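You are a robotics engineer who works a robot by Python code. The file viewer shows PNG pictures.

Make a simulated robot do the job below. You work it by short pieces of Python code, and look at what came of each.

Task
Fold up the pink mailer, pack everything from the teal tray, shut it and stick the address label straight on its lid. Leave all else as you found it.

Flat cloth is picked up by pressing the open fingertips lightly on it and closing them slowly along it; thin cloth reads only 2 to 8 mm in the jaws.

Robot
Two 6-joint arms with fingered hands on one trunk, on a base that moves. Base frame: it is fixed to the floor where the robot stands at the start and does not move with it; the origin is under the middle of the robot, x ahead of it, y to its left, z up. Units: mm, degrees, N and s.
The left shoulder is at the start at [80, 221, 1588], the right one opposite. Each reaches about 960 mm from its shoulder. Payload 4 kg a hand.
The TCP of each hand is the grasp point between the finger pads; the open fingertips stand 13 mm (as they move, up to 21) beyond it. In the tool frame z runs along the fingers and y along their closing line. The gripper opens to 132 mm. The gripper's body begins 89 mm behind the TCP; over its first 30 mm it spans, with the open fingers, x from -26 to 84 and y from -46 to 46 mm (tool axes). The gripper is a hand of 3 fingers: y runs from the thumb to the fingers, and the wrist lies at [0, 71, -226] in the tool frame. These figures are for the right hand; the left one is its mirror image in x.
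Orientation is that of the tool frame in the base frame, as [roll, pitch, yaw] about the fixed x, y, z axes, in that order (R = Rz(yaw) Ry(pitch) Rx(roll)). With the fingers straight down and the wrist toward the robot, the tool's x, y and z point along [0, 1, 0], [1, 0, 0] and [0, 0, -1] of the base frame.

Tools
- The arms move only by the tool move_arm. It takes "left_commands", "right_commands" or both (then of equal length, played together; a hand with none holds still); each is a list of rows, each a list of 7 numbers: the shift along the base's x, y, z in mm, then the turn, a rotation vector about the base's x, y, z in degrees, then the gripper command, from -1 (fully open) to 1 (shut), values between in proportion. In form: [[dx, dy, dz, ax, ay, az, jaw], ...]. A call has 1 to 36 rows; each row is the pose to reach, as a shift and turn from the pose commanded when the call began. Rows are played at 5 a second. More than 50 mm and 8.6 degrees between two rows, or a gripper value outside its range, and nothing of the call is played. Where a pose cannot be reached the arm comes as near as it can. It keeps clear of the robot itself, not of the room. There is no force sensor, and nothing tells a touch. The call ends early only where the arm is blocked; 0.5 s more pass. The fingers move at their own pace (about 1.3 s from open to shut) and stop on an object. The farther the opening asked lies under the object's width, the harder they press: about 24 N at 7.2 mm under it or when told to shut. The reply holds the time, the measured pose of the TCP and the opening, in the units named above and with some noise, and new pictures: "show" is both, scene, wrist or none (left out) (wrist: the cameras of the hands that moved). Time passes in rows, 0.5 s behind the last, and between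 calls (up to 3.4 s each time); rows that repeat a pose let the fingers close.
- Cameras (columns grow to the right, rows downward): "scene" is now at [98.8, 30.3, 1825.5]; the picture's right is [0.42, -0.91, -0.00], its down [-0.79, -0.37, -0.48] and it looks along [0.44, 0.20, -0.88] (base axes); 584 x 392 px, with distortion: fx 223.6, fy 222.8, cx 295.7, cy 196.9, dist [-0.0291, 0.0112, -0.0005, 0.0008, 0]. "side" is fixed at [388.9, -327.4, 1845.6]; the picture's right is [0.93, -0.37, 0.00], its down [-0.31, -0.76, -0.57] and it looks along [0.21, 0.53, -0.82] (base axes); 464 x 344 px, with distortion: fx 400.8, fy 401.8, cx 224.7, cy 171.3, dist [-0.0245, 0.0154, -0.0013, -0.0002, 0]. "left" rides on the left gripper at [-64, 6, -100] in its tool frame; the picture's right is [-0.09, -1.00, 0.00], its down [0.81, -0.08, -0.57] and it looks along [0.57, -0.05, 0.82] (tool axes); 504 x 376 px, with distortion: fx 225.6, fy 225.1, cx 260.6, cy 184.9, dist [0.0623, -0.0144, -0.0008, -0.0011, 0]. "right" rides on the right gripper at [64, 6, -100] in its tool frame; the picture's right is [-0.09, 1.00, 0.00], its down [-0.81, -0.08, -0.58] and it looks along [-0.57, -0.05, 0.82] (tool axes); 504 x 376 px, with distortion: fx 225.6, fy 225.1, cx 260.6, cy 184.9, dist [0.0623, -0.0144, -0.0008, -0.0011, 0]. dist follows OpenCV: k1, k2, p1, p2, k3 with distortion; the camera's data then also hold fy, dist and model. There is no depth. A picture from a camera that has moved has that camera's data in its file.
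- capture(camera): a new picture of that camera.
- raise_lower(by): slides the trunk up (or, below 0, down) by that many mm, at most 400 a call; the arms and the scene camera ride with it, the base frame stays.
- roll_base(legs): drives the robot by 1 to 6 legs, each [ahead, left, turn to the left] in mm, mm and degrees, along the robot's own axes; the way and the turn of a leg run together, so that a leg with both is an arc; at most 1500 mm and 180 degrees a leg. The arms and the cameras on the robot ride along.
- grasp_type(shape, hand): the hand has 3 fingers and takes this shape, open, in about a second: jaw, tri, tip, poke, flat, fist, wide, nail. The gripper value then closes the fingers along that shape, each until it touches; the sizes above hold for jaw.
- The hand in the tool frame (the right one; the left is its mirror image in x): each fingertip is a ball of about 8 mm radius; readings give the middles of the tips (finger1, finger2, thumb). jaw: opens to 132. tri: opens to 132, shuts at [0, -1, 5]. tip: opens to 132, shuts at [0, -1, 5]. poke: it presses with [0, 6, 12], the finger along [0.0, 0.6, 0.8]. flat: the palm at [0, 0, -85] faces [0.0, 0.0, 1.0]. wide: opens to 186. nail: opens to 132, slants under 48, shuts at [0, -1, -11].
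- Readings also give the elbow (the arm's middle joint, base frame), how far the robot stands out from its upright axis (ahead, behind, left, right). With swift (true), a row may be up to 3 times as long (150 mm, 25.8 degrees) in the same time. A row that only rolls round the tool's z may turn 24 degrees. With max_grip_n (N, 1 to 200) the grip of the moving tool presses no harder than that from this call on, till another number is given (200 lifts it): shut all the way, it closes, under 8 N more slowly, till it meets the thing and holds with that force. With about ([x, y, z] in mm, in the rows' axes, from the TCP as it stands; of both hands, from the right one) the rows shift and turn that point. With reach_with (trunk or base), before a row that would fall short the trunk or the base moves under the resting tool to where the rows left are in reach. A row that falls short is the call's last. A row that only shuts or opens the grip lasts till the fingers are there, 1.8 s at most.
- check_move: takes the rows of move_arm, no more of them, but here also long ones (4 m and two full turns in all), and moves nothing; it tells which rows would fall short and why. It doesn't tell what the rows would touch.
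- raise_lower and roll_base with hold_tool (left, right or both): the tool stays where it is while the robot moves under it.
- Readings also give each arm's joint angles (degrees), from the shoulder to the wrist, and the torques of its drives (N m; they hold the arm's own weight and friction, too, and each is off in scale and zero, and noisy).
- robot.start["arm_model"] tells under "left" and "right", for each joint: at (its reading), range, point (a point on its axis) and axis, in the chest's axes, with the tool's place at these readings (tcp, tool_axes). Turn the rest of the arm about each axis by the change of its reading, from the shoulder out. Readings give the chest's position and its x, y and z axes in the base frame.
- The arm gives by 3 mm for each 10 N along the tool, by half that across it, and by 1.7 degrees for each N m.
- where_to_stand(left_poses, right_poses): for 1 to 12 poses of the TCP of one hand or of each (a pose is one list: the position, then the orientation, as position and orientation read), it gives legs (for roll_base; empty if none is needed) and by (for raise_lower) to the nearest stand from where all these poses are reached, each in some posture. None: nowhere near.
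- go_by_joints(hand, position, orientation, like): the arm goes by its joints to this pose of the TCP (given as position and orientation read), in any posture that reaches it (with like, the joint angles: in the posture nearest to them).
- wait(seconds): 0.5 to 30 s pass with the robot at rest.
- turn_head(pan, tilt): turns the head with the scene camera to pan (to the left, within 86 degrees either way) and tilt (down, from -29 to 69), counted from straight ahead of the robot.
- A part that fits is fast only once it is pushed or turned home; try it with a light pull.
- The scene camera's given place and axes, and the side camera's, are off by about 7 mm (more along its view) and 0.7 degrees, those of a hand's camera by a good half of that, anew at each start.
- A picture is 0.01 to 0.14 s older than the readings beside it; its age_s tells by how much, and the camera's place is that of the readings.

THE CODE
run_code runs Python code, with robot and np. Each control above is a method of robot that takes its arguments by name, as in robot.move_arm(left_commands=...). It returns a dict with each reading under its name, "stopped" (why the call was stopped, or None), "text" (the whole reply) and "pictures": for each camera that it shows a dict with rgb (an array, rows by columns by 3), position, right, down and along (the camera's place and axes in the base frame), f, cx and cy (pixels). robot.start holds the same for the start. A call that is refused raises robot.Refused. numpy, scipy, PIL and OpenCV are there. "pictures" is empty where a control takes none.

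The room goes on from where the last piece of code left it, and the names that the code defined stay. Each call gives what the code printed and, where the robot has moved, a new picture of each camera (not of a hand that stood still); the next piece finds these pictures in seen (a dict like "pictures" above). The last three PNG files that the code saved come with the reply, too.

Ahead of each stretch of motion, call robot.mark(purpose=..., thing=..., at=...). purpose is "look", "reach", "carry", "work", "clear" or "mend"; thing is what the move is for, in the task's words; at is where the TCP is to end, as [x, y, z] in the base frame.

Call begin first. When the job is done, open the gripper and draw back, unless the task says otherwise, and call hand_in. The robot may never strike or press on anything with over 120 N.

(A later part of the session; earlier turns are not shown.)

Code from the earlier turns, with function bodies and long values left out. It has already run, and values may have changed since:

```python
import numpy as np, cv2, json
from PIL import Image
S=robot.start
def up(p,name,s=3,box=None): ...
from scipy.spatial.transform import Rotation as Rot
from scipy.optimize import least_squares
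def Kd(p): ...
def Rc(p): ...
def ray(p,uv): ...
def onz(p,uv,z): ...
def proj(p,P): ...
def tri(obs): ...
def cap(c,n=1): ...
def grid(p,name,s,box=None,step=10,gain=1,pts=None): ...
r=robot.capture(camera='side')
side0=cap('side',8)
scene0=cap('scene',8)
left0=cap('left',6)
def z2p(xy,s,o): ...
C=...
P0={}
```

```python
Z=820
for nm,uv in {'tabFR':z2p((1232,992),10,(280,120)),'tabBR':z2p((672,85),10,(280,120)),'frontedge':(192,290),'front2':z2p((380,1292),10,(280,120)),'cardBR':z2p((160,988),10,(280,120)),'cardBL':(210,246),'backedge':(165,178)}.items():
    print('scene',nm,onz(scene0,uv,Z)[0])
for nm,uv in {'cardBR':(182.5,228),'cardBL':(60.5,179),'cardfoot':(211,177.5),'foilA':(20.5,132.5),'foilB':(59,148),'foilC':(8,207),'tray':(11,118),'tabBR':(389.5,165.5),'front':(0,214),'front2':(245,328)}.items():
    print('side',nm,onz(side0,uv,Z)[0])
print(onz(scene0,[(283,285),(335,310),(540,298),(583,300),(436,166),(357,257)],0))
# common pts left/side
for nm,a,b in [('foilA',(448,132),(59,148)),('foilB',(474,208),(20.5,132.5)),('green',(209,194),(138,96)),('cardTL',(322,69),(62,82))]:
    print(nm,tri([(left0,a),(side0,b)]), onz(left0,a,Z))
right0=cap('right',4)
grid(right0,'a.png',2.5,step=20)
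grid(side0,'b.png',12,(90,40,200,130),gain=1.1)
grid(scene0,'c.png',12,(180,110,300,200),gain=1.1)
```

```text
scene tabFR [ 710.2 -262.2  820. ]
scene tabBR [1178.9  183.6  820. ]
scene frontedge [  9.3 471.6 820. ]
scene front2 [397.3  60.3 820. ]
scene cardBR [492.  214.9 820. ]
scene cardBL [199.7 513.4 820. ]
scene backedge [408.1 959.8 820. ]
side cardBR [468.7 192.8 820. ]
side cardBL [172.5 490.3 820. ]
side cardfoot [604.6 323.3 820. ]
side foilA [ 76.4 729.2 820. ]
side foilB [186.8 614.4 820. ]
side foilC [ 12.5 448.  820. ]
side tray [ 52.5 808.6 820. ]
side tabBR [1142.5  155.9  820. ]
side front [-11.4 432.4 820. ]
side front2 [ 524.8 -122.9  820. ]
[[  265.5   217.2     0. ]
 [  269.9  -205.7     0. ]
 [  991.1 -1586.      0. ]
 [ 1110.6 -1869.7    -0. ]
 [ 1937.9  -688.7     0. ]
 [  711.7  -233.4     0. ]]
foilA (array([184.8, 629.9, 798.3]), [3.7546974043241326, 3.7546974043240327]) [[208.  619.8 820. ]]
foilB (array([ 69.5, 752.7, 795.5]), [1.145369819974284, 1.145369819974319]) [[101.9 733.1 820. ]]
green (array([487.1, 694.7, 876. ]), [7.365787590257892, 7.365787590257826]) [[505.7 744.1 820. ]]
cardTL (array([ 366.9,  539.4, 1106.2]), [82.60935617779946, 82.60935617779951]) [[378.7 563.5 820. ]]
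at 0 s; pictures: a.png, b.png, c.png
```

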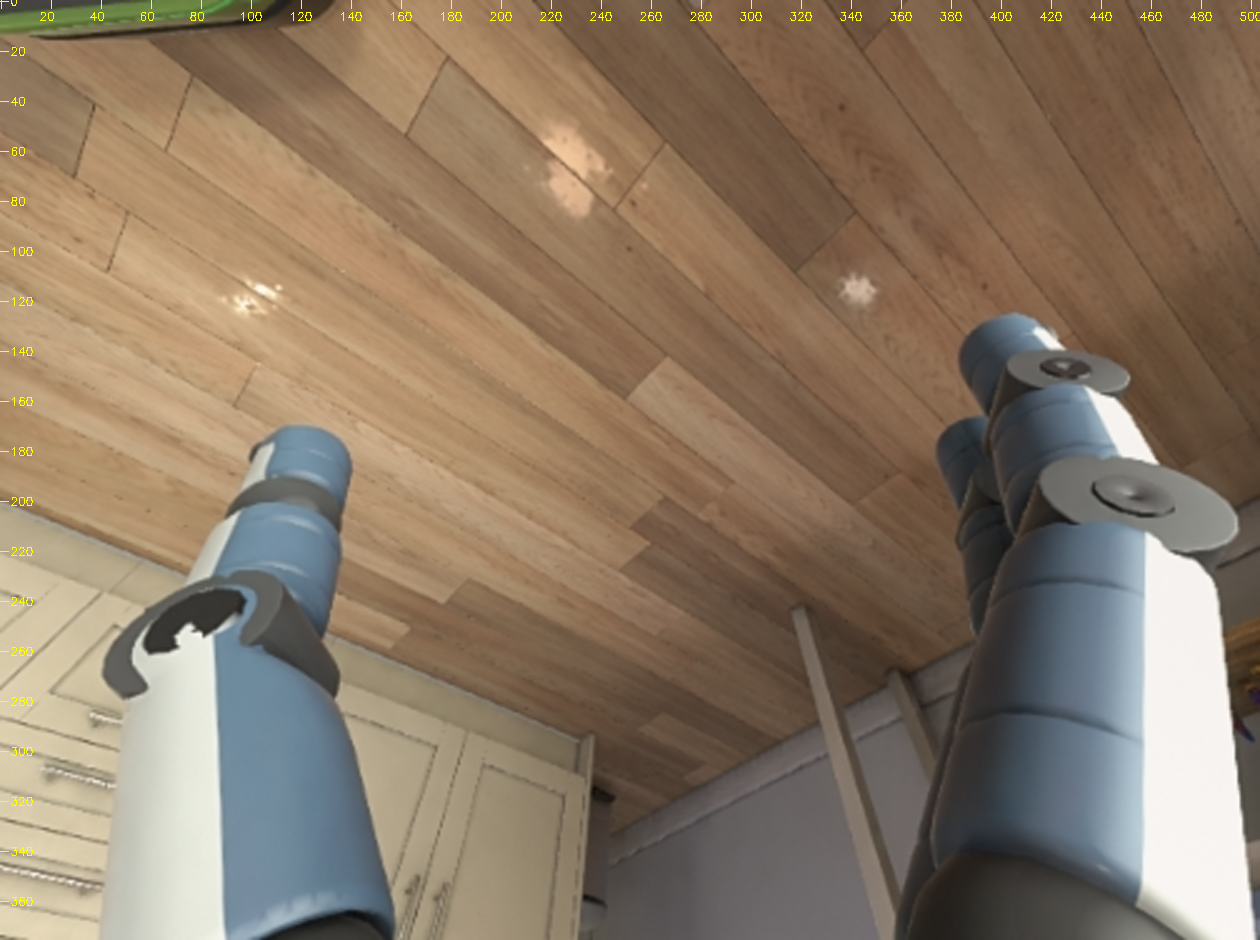

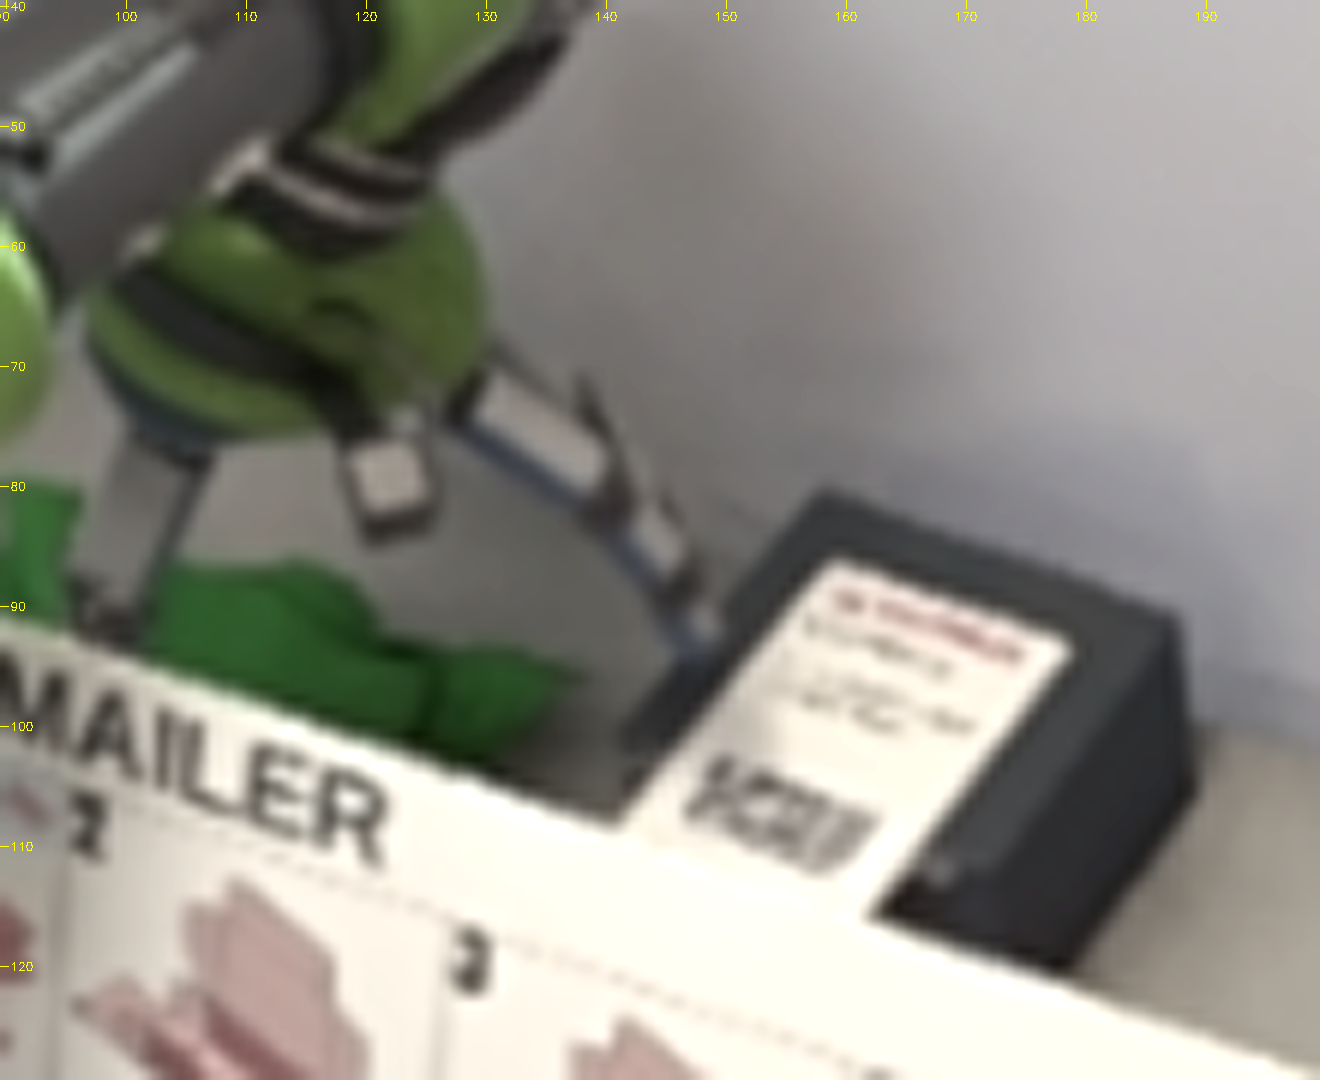

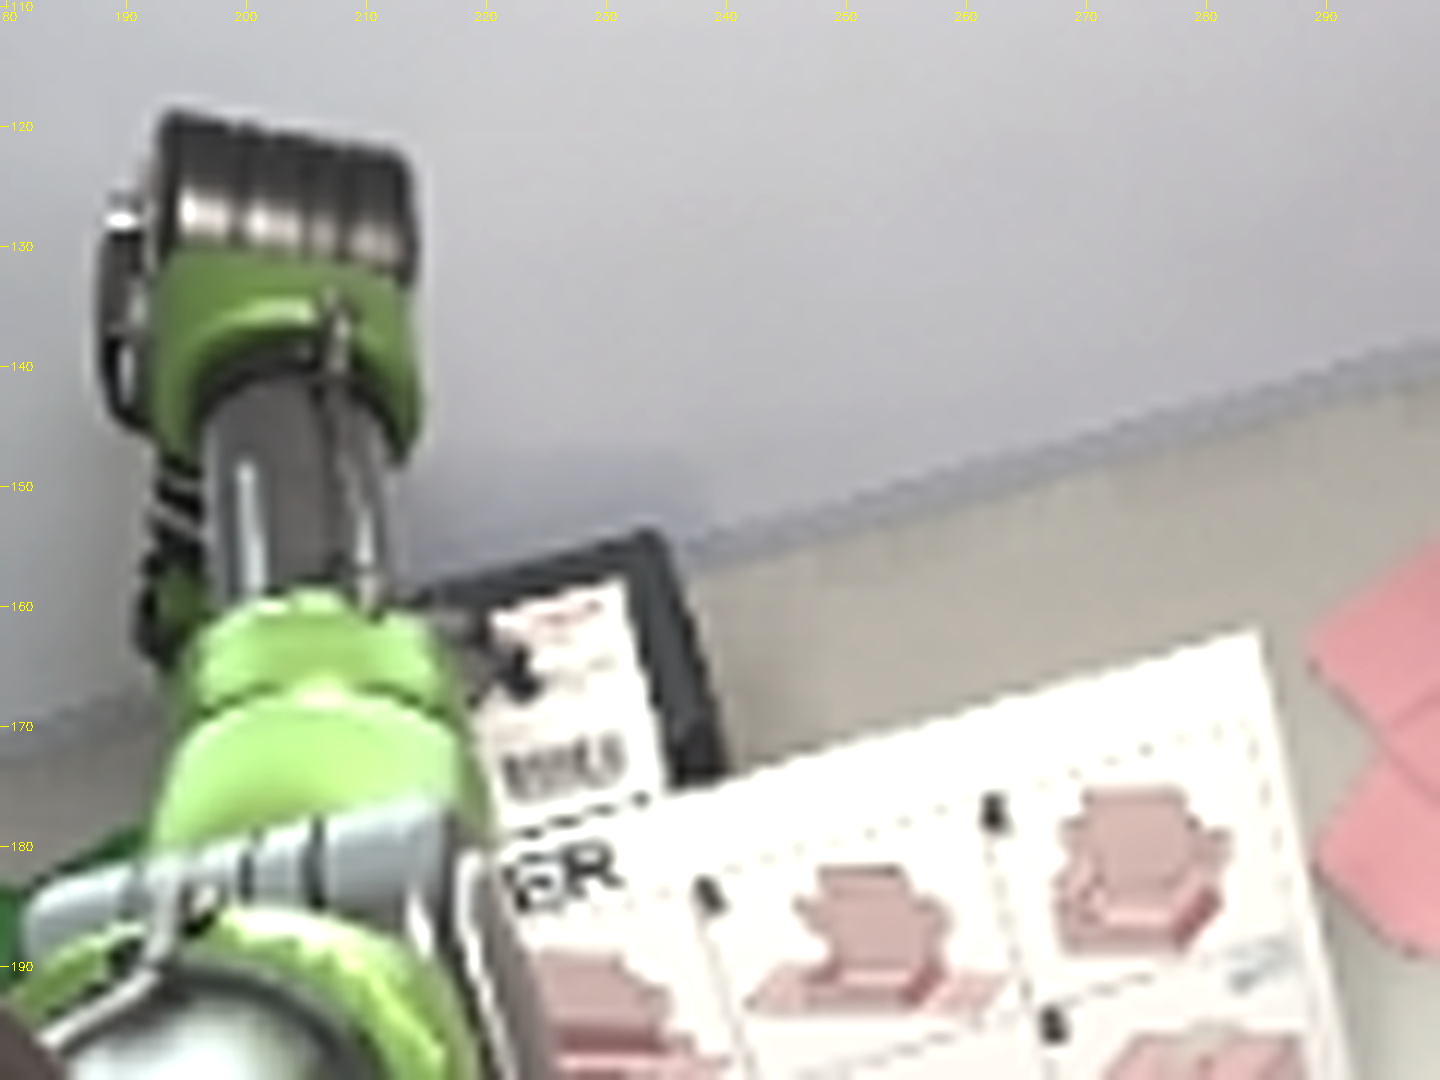

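```python
CAL={c:np.zeros(6) for c in('scene','side','left','right')}
PRI={'scene':(5,5,7,.5),'side':(5,5,7,.5),'left':(3,3,4,.3),'right':(3,3,4,.3)}
def fix(p,c,cal=None):
    e=(CAL if cal is None else cal)[c]; R=Rc(p); q=dict(p)
    q['position']=np.array(p['position'])+R@e[:3]; R2=R@Rot.from_rotvec(np.radians(e[3:])).as_matrix()
    q['right'],q['down'],q['along']=R2.T; return q
OBS=[]  # (cam,pic,name,uv,sigma)
ONT={}  # name -> height over table
KNOWN={} # name -> (xyz,sigma)
for k,(a,b) in C.items():
    OBS+=[('side',side0,k,z2p(a,6,(170,140)),.5),('scene',scene0,k,z2p(b,10,(280,120)),.5)]
for k in('BL','BR','FL','FR'): ONT[k]=(2.5,.5)
for k in('bwL','bwR','lidL','lidR','iLb','iLf','fwL','fwR','iRb','iRf'): ONT[k]=(3,3)
ONT['tabBR']=(0,.5)
for nm,d in {'cardTR':{'side':(201,129.5),'scene':(284.2,162)},'prBR':{'side':(187.5,90.7),'scene':(234.3,153.6),'left':(20,132)},
 'labBR':{'side':(178.7,93.7),'scene':(231.3,157.7),'left':(57,135.5)},'foilA':{'left':(448,132),'side':(59,148)},'foilB':{'left':(474,208),'side':(20.5,132.5)},
 'cardBL':{'left':(322,69),'side':(60.5,179),'scene':(210,246)},'cardBR':{'side':(182.5,228),'scene':z2p((160,988),10,(280,120))}}.items():
    for c,uv in d.items(): OBS.append((c,{'side':side0,'scene':scene0,'left':left0}[c],nm,np.array(uv,float),.8))
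for k in('foilA','foilB','cardBL','cardBR'): ONT[k]=(1,1.5)
ZT=805.
def BA(verbose=True):
    global ZT
    names=sorted({o[2] for o in OBS}); cams=list(CAL)
    X0={}
    for n in names:
        ob=[(fix(o[1],o[0]),o[3]) for o in OBS if o[2]==n]
        X0[n]=np.array(KNOWN[n][0],float) if n in KNOWN else (onz(ob[0][0],ob[0][1],ZT)[0] if n in ONT else tri(ob)[0])
    x0=np.r_[np.concatenate([CAL[c] for c in cams]),ZT,np.concatenate([X0[n] for n in names])]
    groups={}
    for i,o in enumerate(OBS): groups.setdefault((o[0],id(o[1])),[]).append(i)
    def res(x,det=False):
        cal={c:x[6*i:6*i+6] for i,c in enumerate(cams)}; zt=x[24]; X=dict(zip(names,x[25:].reshape(-1,3))); r=[];D=[]
        for (c,_),ii in groups.items():
            q=fix(OBS[ii[0]][1],c,cal); pr=proj(q,[X[OBS[i][2]] for i in ii])
            for i,u in zip(ii,pr):
                r+=list((u-OBS[i][3])/OBS[i][4]); D.append((c,OBS[i][2],u-OBS[i][3]))
        for c in cams: s=PRI[c]; r+=list(cal[c]/np.array([s[0],s[1],s[2],s[3],s[3],s[3]]))
        for n,(h,s) in ONT.items():
            if n in X: r.append((X[n][2]-zt-h)/s)
        for n,(h,s) in KNOWN.items():
            if n in X: r+=list((X[n]-h)/s)
        return (D,X,cal) if det else np.array(r)
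    o=least_squares(res,x0,loss='soft_l1',f_scale=2)
    D,X,cal=res(o.x,True); CAL.update(cal); ZT=o.x[24]
    cov=np.linalg.inv(o.jac.T@o.jac)
    if verbose:
        print('ZT %.1f +- %.1f'%(ZT,cov[24,24]**.5))
        for c in cams: print(c,np.array2string(CAL[c],precision=2))
        print([(c,n,np.round(d,1).tolist()) for c,n,d in D if np.abs(d).max()>1.2])
    return X
X=BA()
for k,v in X.items(): print(k,v)
```

```text
ZT 813.3 +- 6.1
scene [ 1.4   1.15 -2.5  -0.6   0.79  0.39]
side [ 8.5  -1.93  6.08  0.2   0.6   0.18]
left [ 2.39  0.74  0.36  0.14 -0.45 -0.24]
right [ 0.  0.  0. -0. -0.  0.]
[('side', 'foilA', [-1.9, 0.0]), ('side', 'cardBL', [51.8, -33.1]), ('scene', 'cardBL', [9.1, -36.7]), ('left', 'cardBL', [1.7, 0.2])]
BL [637.6 120.5 815.8]
BR [856.6  15.9 815.7]
FL [570.4 -20.7 815.8]
FR [ 790.8 -124.4  815.7]
bwL [669.2 183.9 816.8]
bwR [883.3  83.1 816.9]
cardBL [375.1 564.6 812.1]
cardBR [490.4 195.8 814.2]
cardTR [ 597.2  298.7 1081.9]
foilA [206.5 620.6 815.1]
foilB [100.8 734.3 815. ]
fwL [541.8 -88.3 815.8]
fwR [ 757.6 -188.8  815.7]
iLb [494.2 177.6 816.3]
iLf [434.   49.3 816.5]
iRb [992.3 -54.6 816.3]
iRf [ 932.  -183.3  816.1]
labBR [635.8 640.7 878.3]
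lidL [740.2 314.4 817.5]
lidR [941.2 223.8 815.6]
prBR [667.1 640.3 879.3]
tabBR [1170.8  156.5  813.3]
at 0 s; pictures: none, as the robot has not moved
```

```python
OBS=[o for o in OBS if not(o[2]=='cardBL' and o[0]=='left')]
X=BA()
for k,v in X.items(): print(k,v)
def ortho(p,c,org,ang,ext,z,res=1.):
    # ext=(u0,u1,v0,v1) in frame at org turned by ang; image: u right, v up
    q=fix(p,c); a=np.radians(ang); eu=np.array([np.cos(a),np.sin(a),0]); ev=np.array([-np.sin(a),np.cos(a),0])
    us=np.arange(ext[0],ext[1],res); vs=np.arange(ext[3],ext[2],-res); U,V=np.meshgrid(us,vs)
    P=np.array([org[0],org[1],z])+U[...,None]*eu+V[...,None]*ev
    cc=(P-q['position'])@Rc(q); x=cc[...,0]/cc[...,2]; y=cc[...,1]/cc[...,2]; r2=x*x+y*y; d=q['dist']
    k=1+d[0]*r2+d[1]*r2*r2; xd=x*k+2*d[2]*x*y+d[3]*(r2+2*x*x); yd=y*k+d[2]*(r2+2*y*y)+2*d[3]*x*y
    mx=(q['f']*xd+q['cx']).astype(np.float32); my=(q['fy']*yd+q['cy']).astype(np.float32); bad=(cc[...,2]<5)|(r2>3.2); mx[bad]=-10
    return cv2.remap(q['rgb'],mx,my,cv2.INTER_CUBIC)
def osave(im,ext,res,name,step=50,gain=1.,lines=True):
    im=np.clip(im.astype(float)*gain,0,255).astype(np.uint8).copy(); ov=im.copy()
    for u in range(int(np.ceil(ext[0]/step))*step,int(ext[1]),step):
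        x=int(round((u-ext[0])/res)); cv2.line(ov,(x,0),(x,im.shape[0] if lines else 8),(0,255,255),1); cv2.putText(im,str(u),(x+2,12),0,.4,(255,255,0),1); cv2.putText(ov,str(u),(x+2,12),0,.4,(255,255,0),1)
    for v in range(int(np.ceil(ext[2]/step))*step,int(ext[3]),step):
        y=int(round((ext[3]-v)/res)); cv2.line(ov,(0,y),(im.shape[1] if lines else 8,y),(0,255,255),1); cv2.putText(im,str(v),(2,y-2),0,.4,(255,255,0),1); cv2.putText(ov,str(v),(2,y-2),0,.4,(255,255,0),1)
    im=cv2.addWeighted(im,.75,ov,.25,0)
    if name: Image.fromarray(im).save(name)
    return im
sc=fix(scene0,'scene'); sd=fix(side0,'side')
TFR=onz(sc,z2p((1232,992),10,(280,120)),ZT)[0]; e2=onz(sc,(192,290),ZT)[0]
TA=np.degrees(np.arctan2(*(TFR-e2)[1::-1])); print(TFR,TA, np.degrees(np.arctan2(*(X['tabBR']-TFR)[1::-1])))
ext=(-1500,200,-300,750)
osave(ortho(side0,'side',TFR,TA,ext,ZT,1.2),ext,1.2,'a.png',100)
osave(ortho(scene0,'scene',TFR,TA,ext,ZT,1.2),ext,1.2,'b.png',100)
osave(ortho(left0,'left',TFR,TA,(-1800,-400,-200,750),ZT,1.2),(-1800,-400,-200,750),1.2,'c.png',100)
```

```text
ZT 813.2 +- 5.8
scene [ 0.44  3.   -6.38 -0.82  0.51  0.26]
side [ 3.39 -0.66  8.07  0.23  0.38  0.1 ]
left [ 0.17  0.55 -0.37 -0.01  0.04 -0.11]
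right [-0.  0. -0.  0.  0. -0.]
[]
BL [628.9 123.6 815.7]
BR [847.5  19.8 815.6]
FL [562.3 -17.6 815.7]
FR [ 782.4 -120.4  815.6]
bwL [660.2 187.  816.7]
bwR [874.   86.9 816.7]
cardBL [187.7 498.2 814.1]
cardBR [481.7 198.5 814.1]
cardTR [ 588.6  300.9 1082. ]
foilA [202.2 621.6 814.2]
foilB [ 93.1 737.4 814. ]
fwL [534.  -85.2 815.9]
fwR [ 749.5 -184.8  815.7]
iLb [485.6 180.3 816.2]
iLf [426.   51.9 816.6]
iRb [983.  -50.1 816.1]
iRf [ 923.2 -178.7  816. ]
labBR [623.4 633.9 891.4]
lidL [730.7 317.6 817.3]
lidR [931.3 227.6 815.4]
prBR [654.1 634.4 890.7]
tabBR [1160.   161.   813.2]
[ 696.8 -283.6  813.2] -46.77756618698476 43.8216704127887
at 0 s; pictures: a.png, b.png, c.png
```

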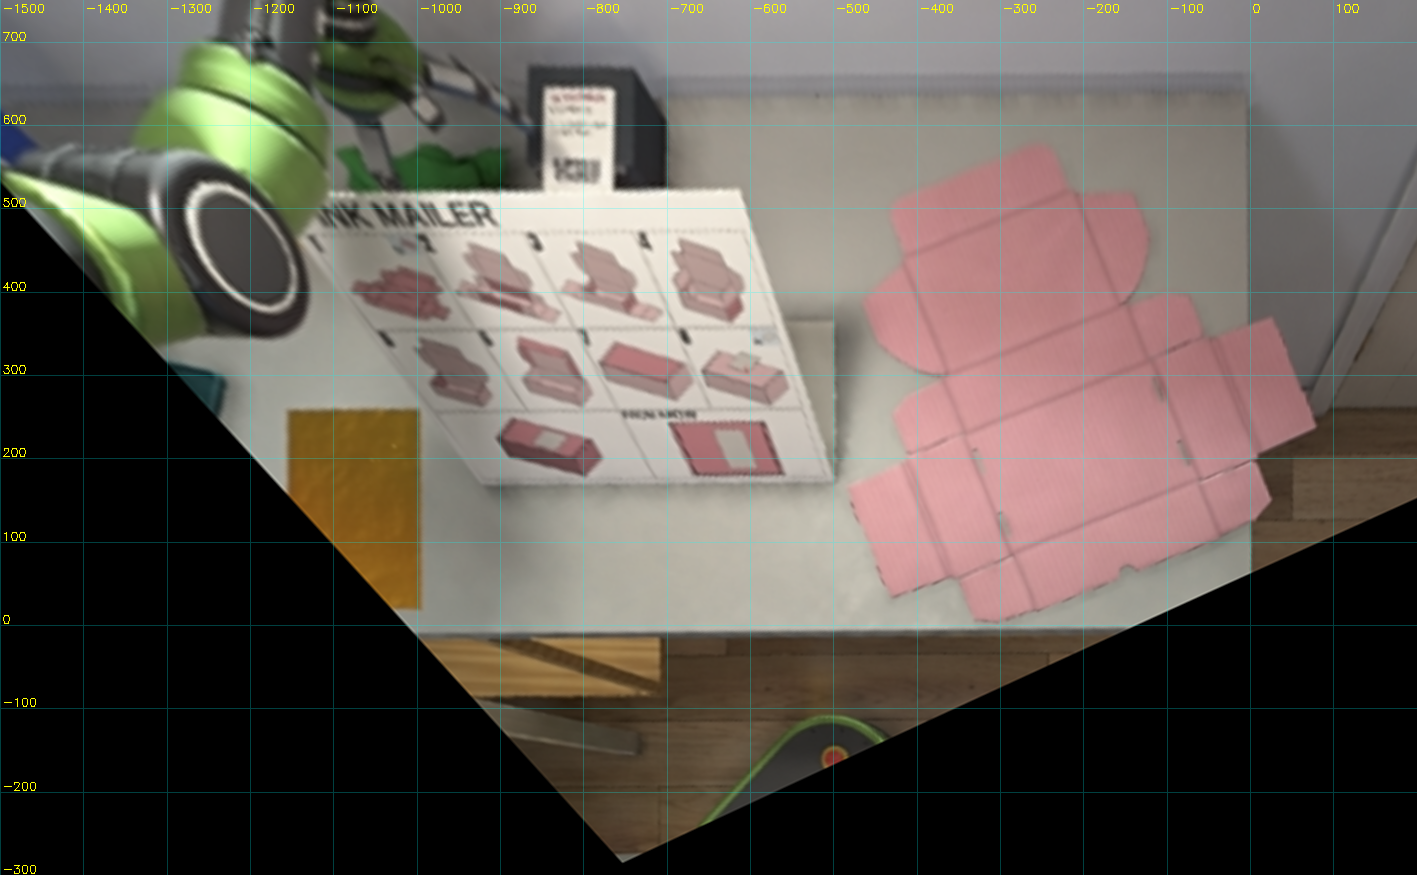

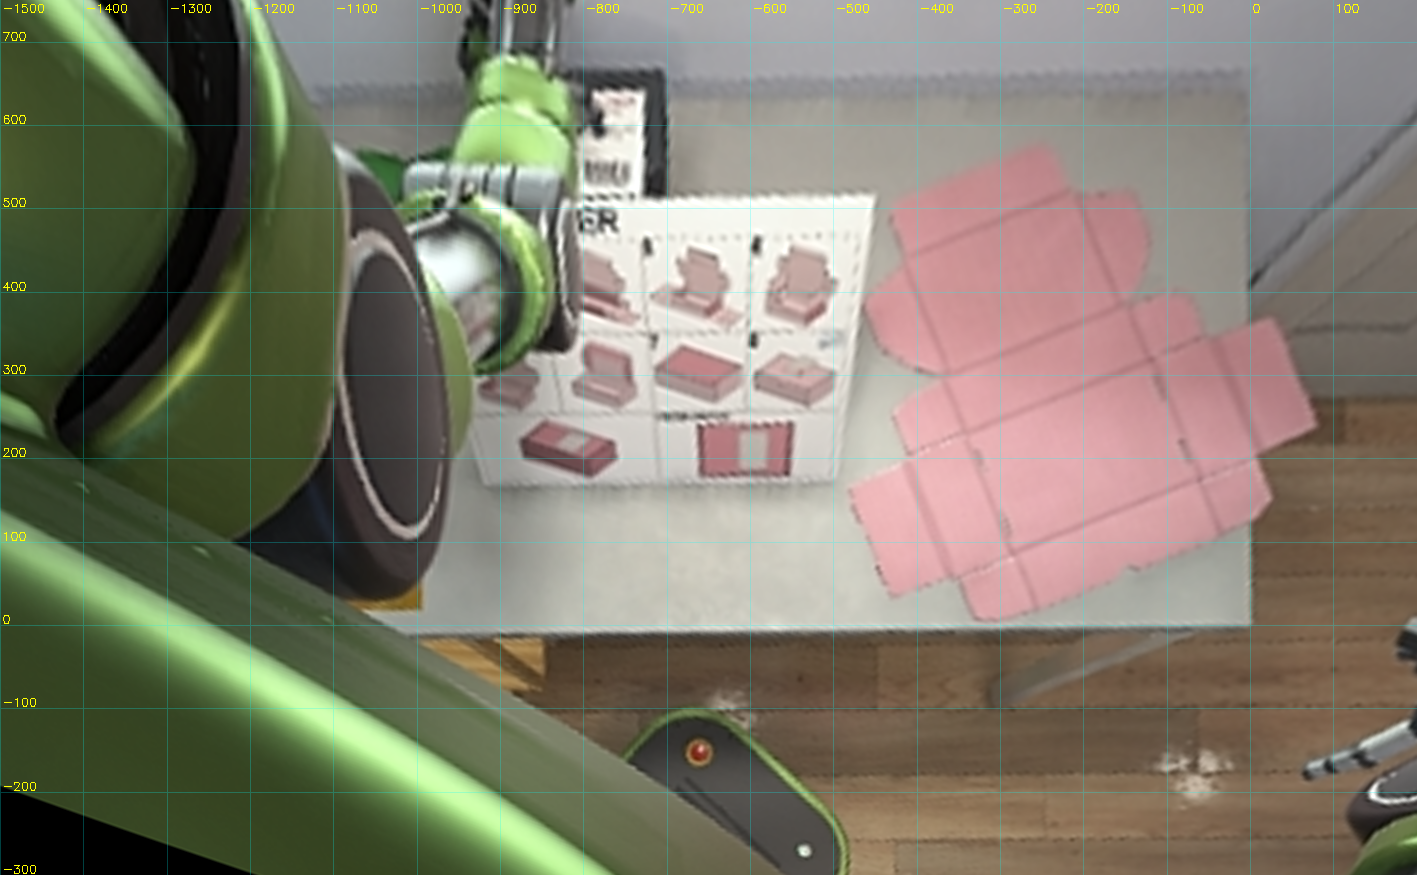

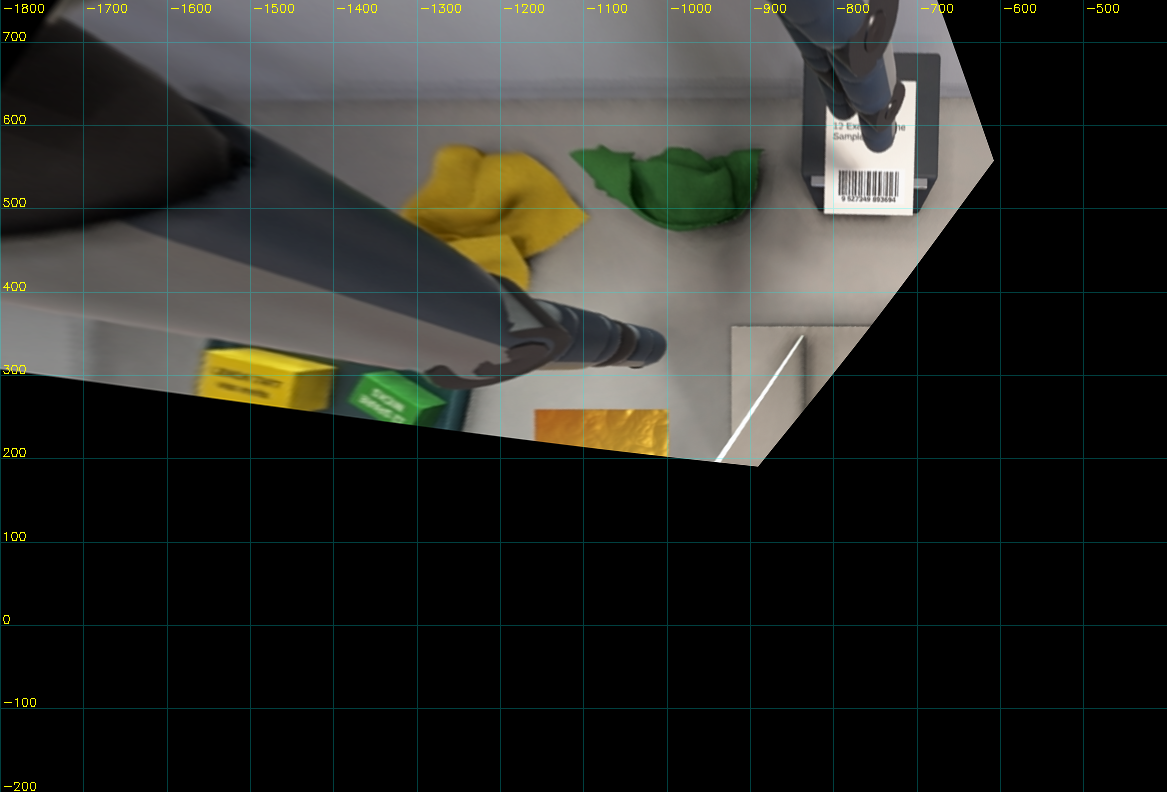

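```python
AM=S['arm_model']
def rotm(ax,deg):
    ax=np.array(ax,float); ax=ax/np.linalg.norm(ax); a=np.radians(deg); K=np.array([[0,-ax[2],ax[1]],[ax[2],0,-ax[0]],[-ax[1],ax[0],0]])
    return np.eye(3)+np.sin(a)*K+(1-np.cos(a))*K@K
JI=[0,1,3,4,5,6]
def orth(M):
    u,s,vt=np.linalg.svd(M); return u@vt
def fk(h,q,full=False):
    m=AM[h]; R=np.eye(3); t=np.zeros(3); pts=[]; axs=[]
    for j,i in enumerate(JI):
        p=np.array(m['point'][i]); a=np.array(m['axis'][i]); pts.append(R@p+t); axs.append(R@a)
        Rj=rotm(a,q[j]-m['at'][i]); t=t+R@(p-Rj@p); R=R@Rj
    P=R@np.array(m['tcp'])+t; Rt=R@orth(np.array(m['tool_axes']).T)
    return (P,Rt,np.array(pts),np.array(axs)) if full else (P,Rt)
LO=np.array([AM['left']['range'][i][0] for i in JI]); HI=np.array([AM['left']['range'][i][1] for i in JI])
def ik(h,P,R,q0,it=40,clip=True):
    q=np.array(q0,float)
    for _ in range(it):
        p,r,pts,axs=fk(h,q,True); e=np.r_[P-p,200*Rot.from_matrix(R@r.T).as_rotvec()]
        if np.linalg.norm(e)<.05: break
        J=np.vstack([np.cross(axs,p-pts).T,200*axs.T]); dq=np.degrees(J.T@np.linalg.solve(J@J.T+25*np.eye(6),e))
        q+=dq*min(1,25/np.abs(dq).max())
        if clip: q=np.clip(q,LO,HI)
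    return q,float(np.linalg.norm(e))
for h in('left','right'):
    q=np.array(S[h+'_joint angles'])[JI]; P,R,pts,axs=fk(h,q,True); print(h,P+S['chest position'],R.T@(pts[4]-P),R.T@axs[5])
    P,R,pts,axs=fk(h,np.zeros(6),True); print(P,'\n',np.round(R,2).tolist(),'\n',pts,'\n',np.round(axs,2).tolist())
ctr=(X['BL']+X['BR']+X['FL']+X['FR'])/4; ang=np.degrees(np.arctan2(*((X['BR']+X['FR']-X['BL']-X['FL'])[1::-1]))); print(ctr,ang)
ext=(-300,300,-180,400)
osave(ortho(side0,'side',ctr,ang,ext,ZT+2.5,.45),ext,.45,'a.png',20,lines=False)
```

```text
left [440.1 591.7 993. ] [  -0.    70.7 -225.6] [-0.   0.6 -0.8]
[ 168.8  220.5 -934.5] 
 [[0.0, 0.76, 0.65], [1.0, -0.0, 0.0], [0.0, 0.65, -0.76]] 
 [[  74.6  219.9  104.1]
 [  74.9  219.9    0.5]
 [ 114.1  220.2 -374.3]
 [  76.5  220.2 -483.9]
 [  77.3  220.4 -716.5]
 [  77.5  220.4 -786.5]] 
 [[-0.0, -0.0, 1.0], [-0.0, -1.0, -0.0], [-0.0, -1.0, -0.0], [-0.0, -0.0, 1.0], [-0.0, -1.0, -0.0], [-0.0, -0.0, 1.0]]
right [ 604.  -378.   991.8] [  -0.    70.7 -225.6] [ 0.  -0.6  0.8]
[ 168.8 -221.1 -934.7] 
 [[-0.0, 0.76, 0.65], [1.0, -0.0, 0.0], [0.0, 0.65, -0.76]] 
 [[  74.6 -221.8  103.9]
 [  75.  -221.7    0.3]
 [ 114.1 -221.5 -374.5]
 [  76.4 -221.5 -484.2]
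 [  77.3 -221.3 -716.7]
 [  77.5 -221.3 -786.7]] 
 [[0.0, 0.0, -1.0], [0.0, -1.0, -0.0], [0.0, -1.0, -0.0], [0.0, 0.0, -1.0], [0.0, -1.0, -0.0], [0.0, 0.0, -1.0]]
[705.3   1.3 815.7] -25.22498415868111
at 0 s; pictures: a.png
```

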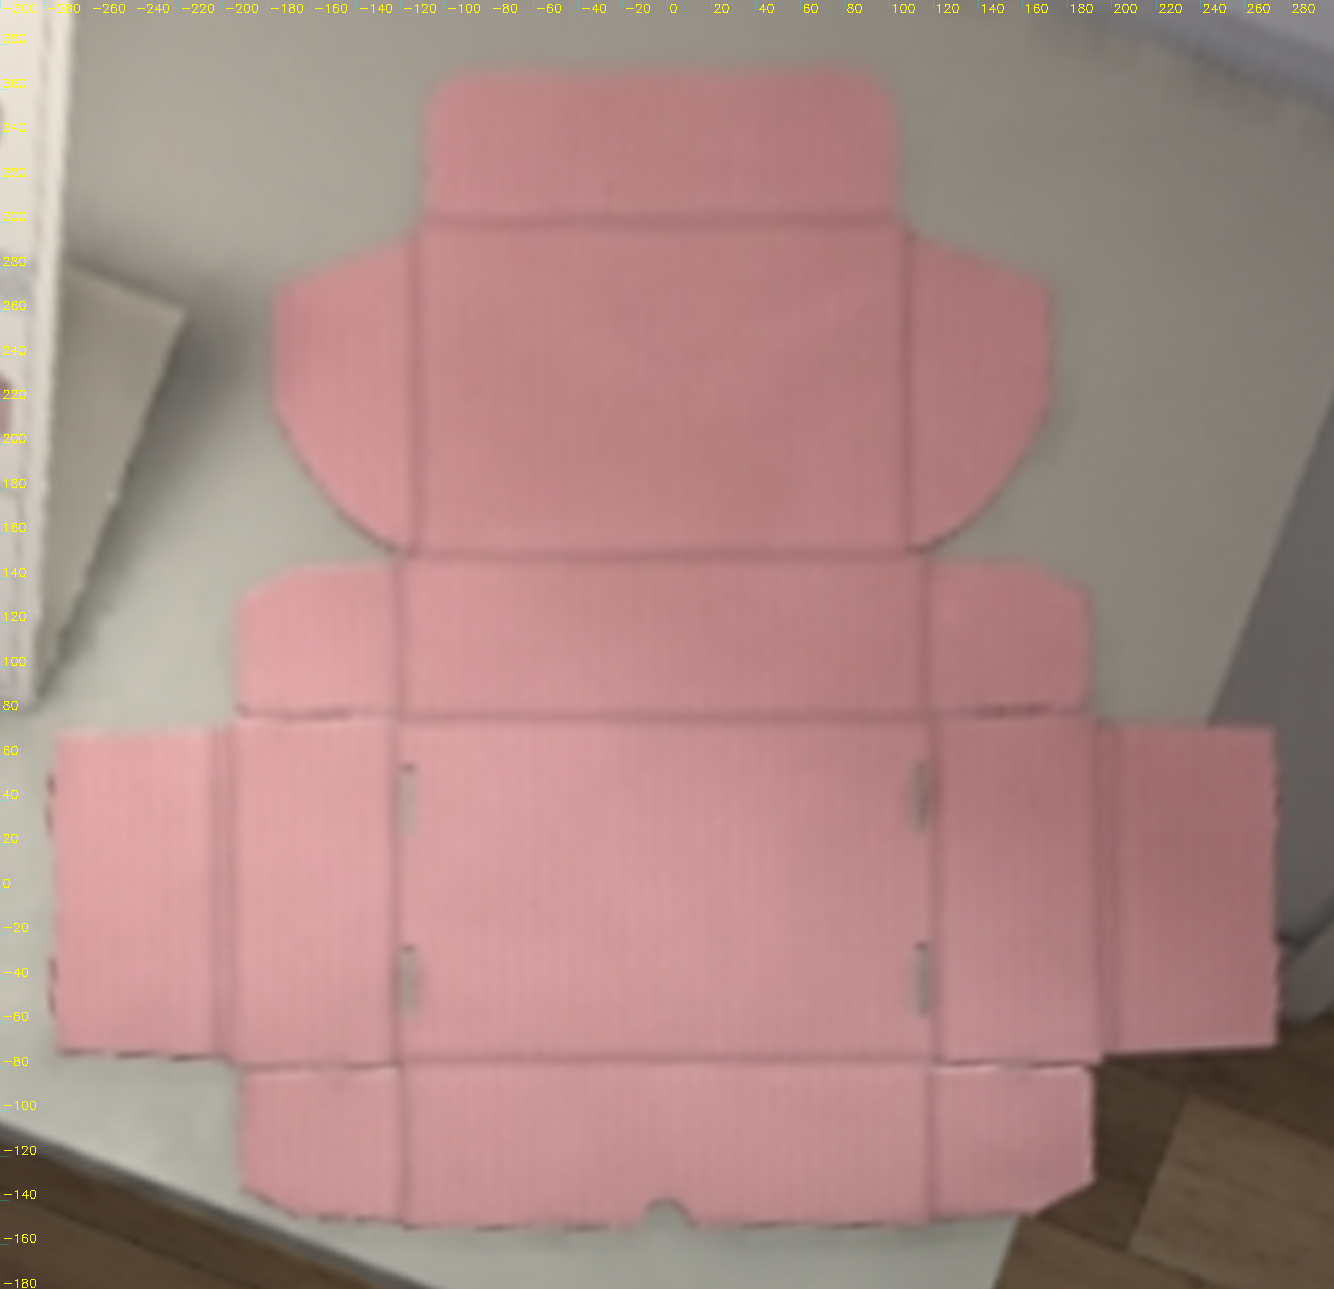

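```python
def rpy(o): return Rot.from_euler('xyz',o,degrees=True).as_matrix()
def toolcam(h,rgb=None):
    if h=='right': d=dict(position=np.array([64,6,-100.]))
    P=np.array(S[h+'_position']);R=rpy(S[h+'_orientation']);p=dict(S['pictures'][h])
    for k in('right','down','along'): p[k]=R.T@p[k]
    p['position']=np.array([64 if h=='right' else -64,6,-100.])
    return p
tc=toolcam('right'); print(tc['right'],tc['down'],tc['along'])
def onx(p,uv,x):
    v=ray(p,uv); o=p['position']; return o+v*((x-o[0])/v[:,0])[:,None]
for x in(21,23): print('f',x,onx(tc,[(454,197),(426,146.5)],x))
for x in(9,11): print('t',x,onx(tc,[(77,248),(107,199)],x))
pts=proj(tc,S['right_fingertips']); print(pts)
grid(right0,'a.png',3,step=20,pts=pts)
tl=toolcam('left'); grid(left0,'b.png',3,step=20,pts=proj(tl,S['left_fingertips']))
grid(scene0,'c.png',10,(420,160,540,270),gain=1.2)
```

```text
[-0.1  1.  -0. ] [-0.8 -0.1 -0.6] [-0.6 -0.1  0.8]
f 21 [[ 21.   53.6 -51.4]
 [ 21.   62.9 -22.7]]
f 23 [[ 23.   51.4 -53.7]
 [ 23.   60.3 -26.3]]
t 9 [[  9.  -59.2 -49.5]
 [  9.  -64.3 -23.4]]
t 11 [[ 11.  -56.8 -51.3]
 [ 11.  -61.7 -26.2]]
[[410.2 135.2]
 [396.7 177.9]
 [123.  182.5]]
at 0 s; pictures: a.png, b.png, c.png
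```

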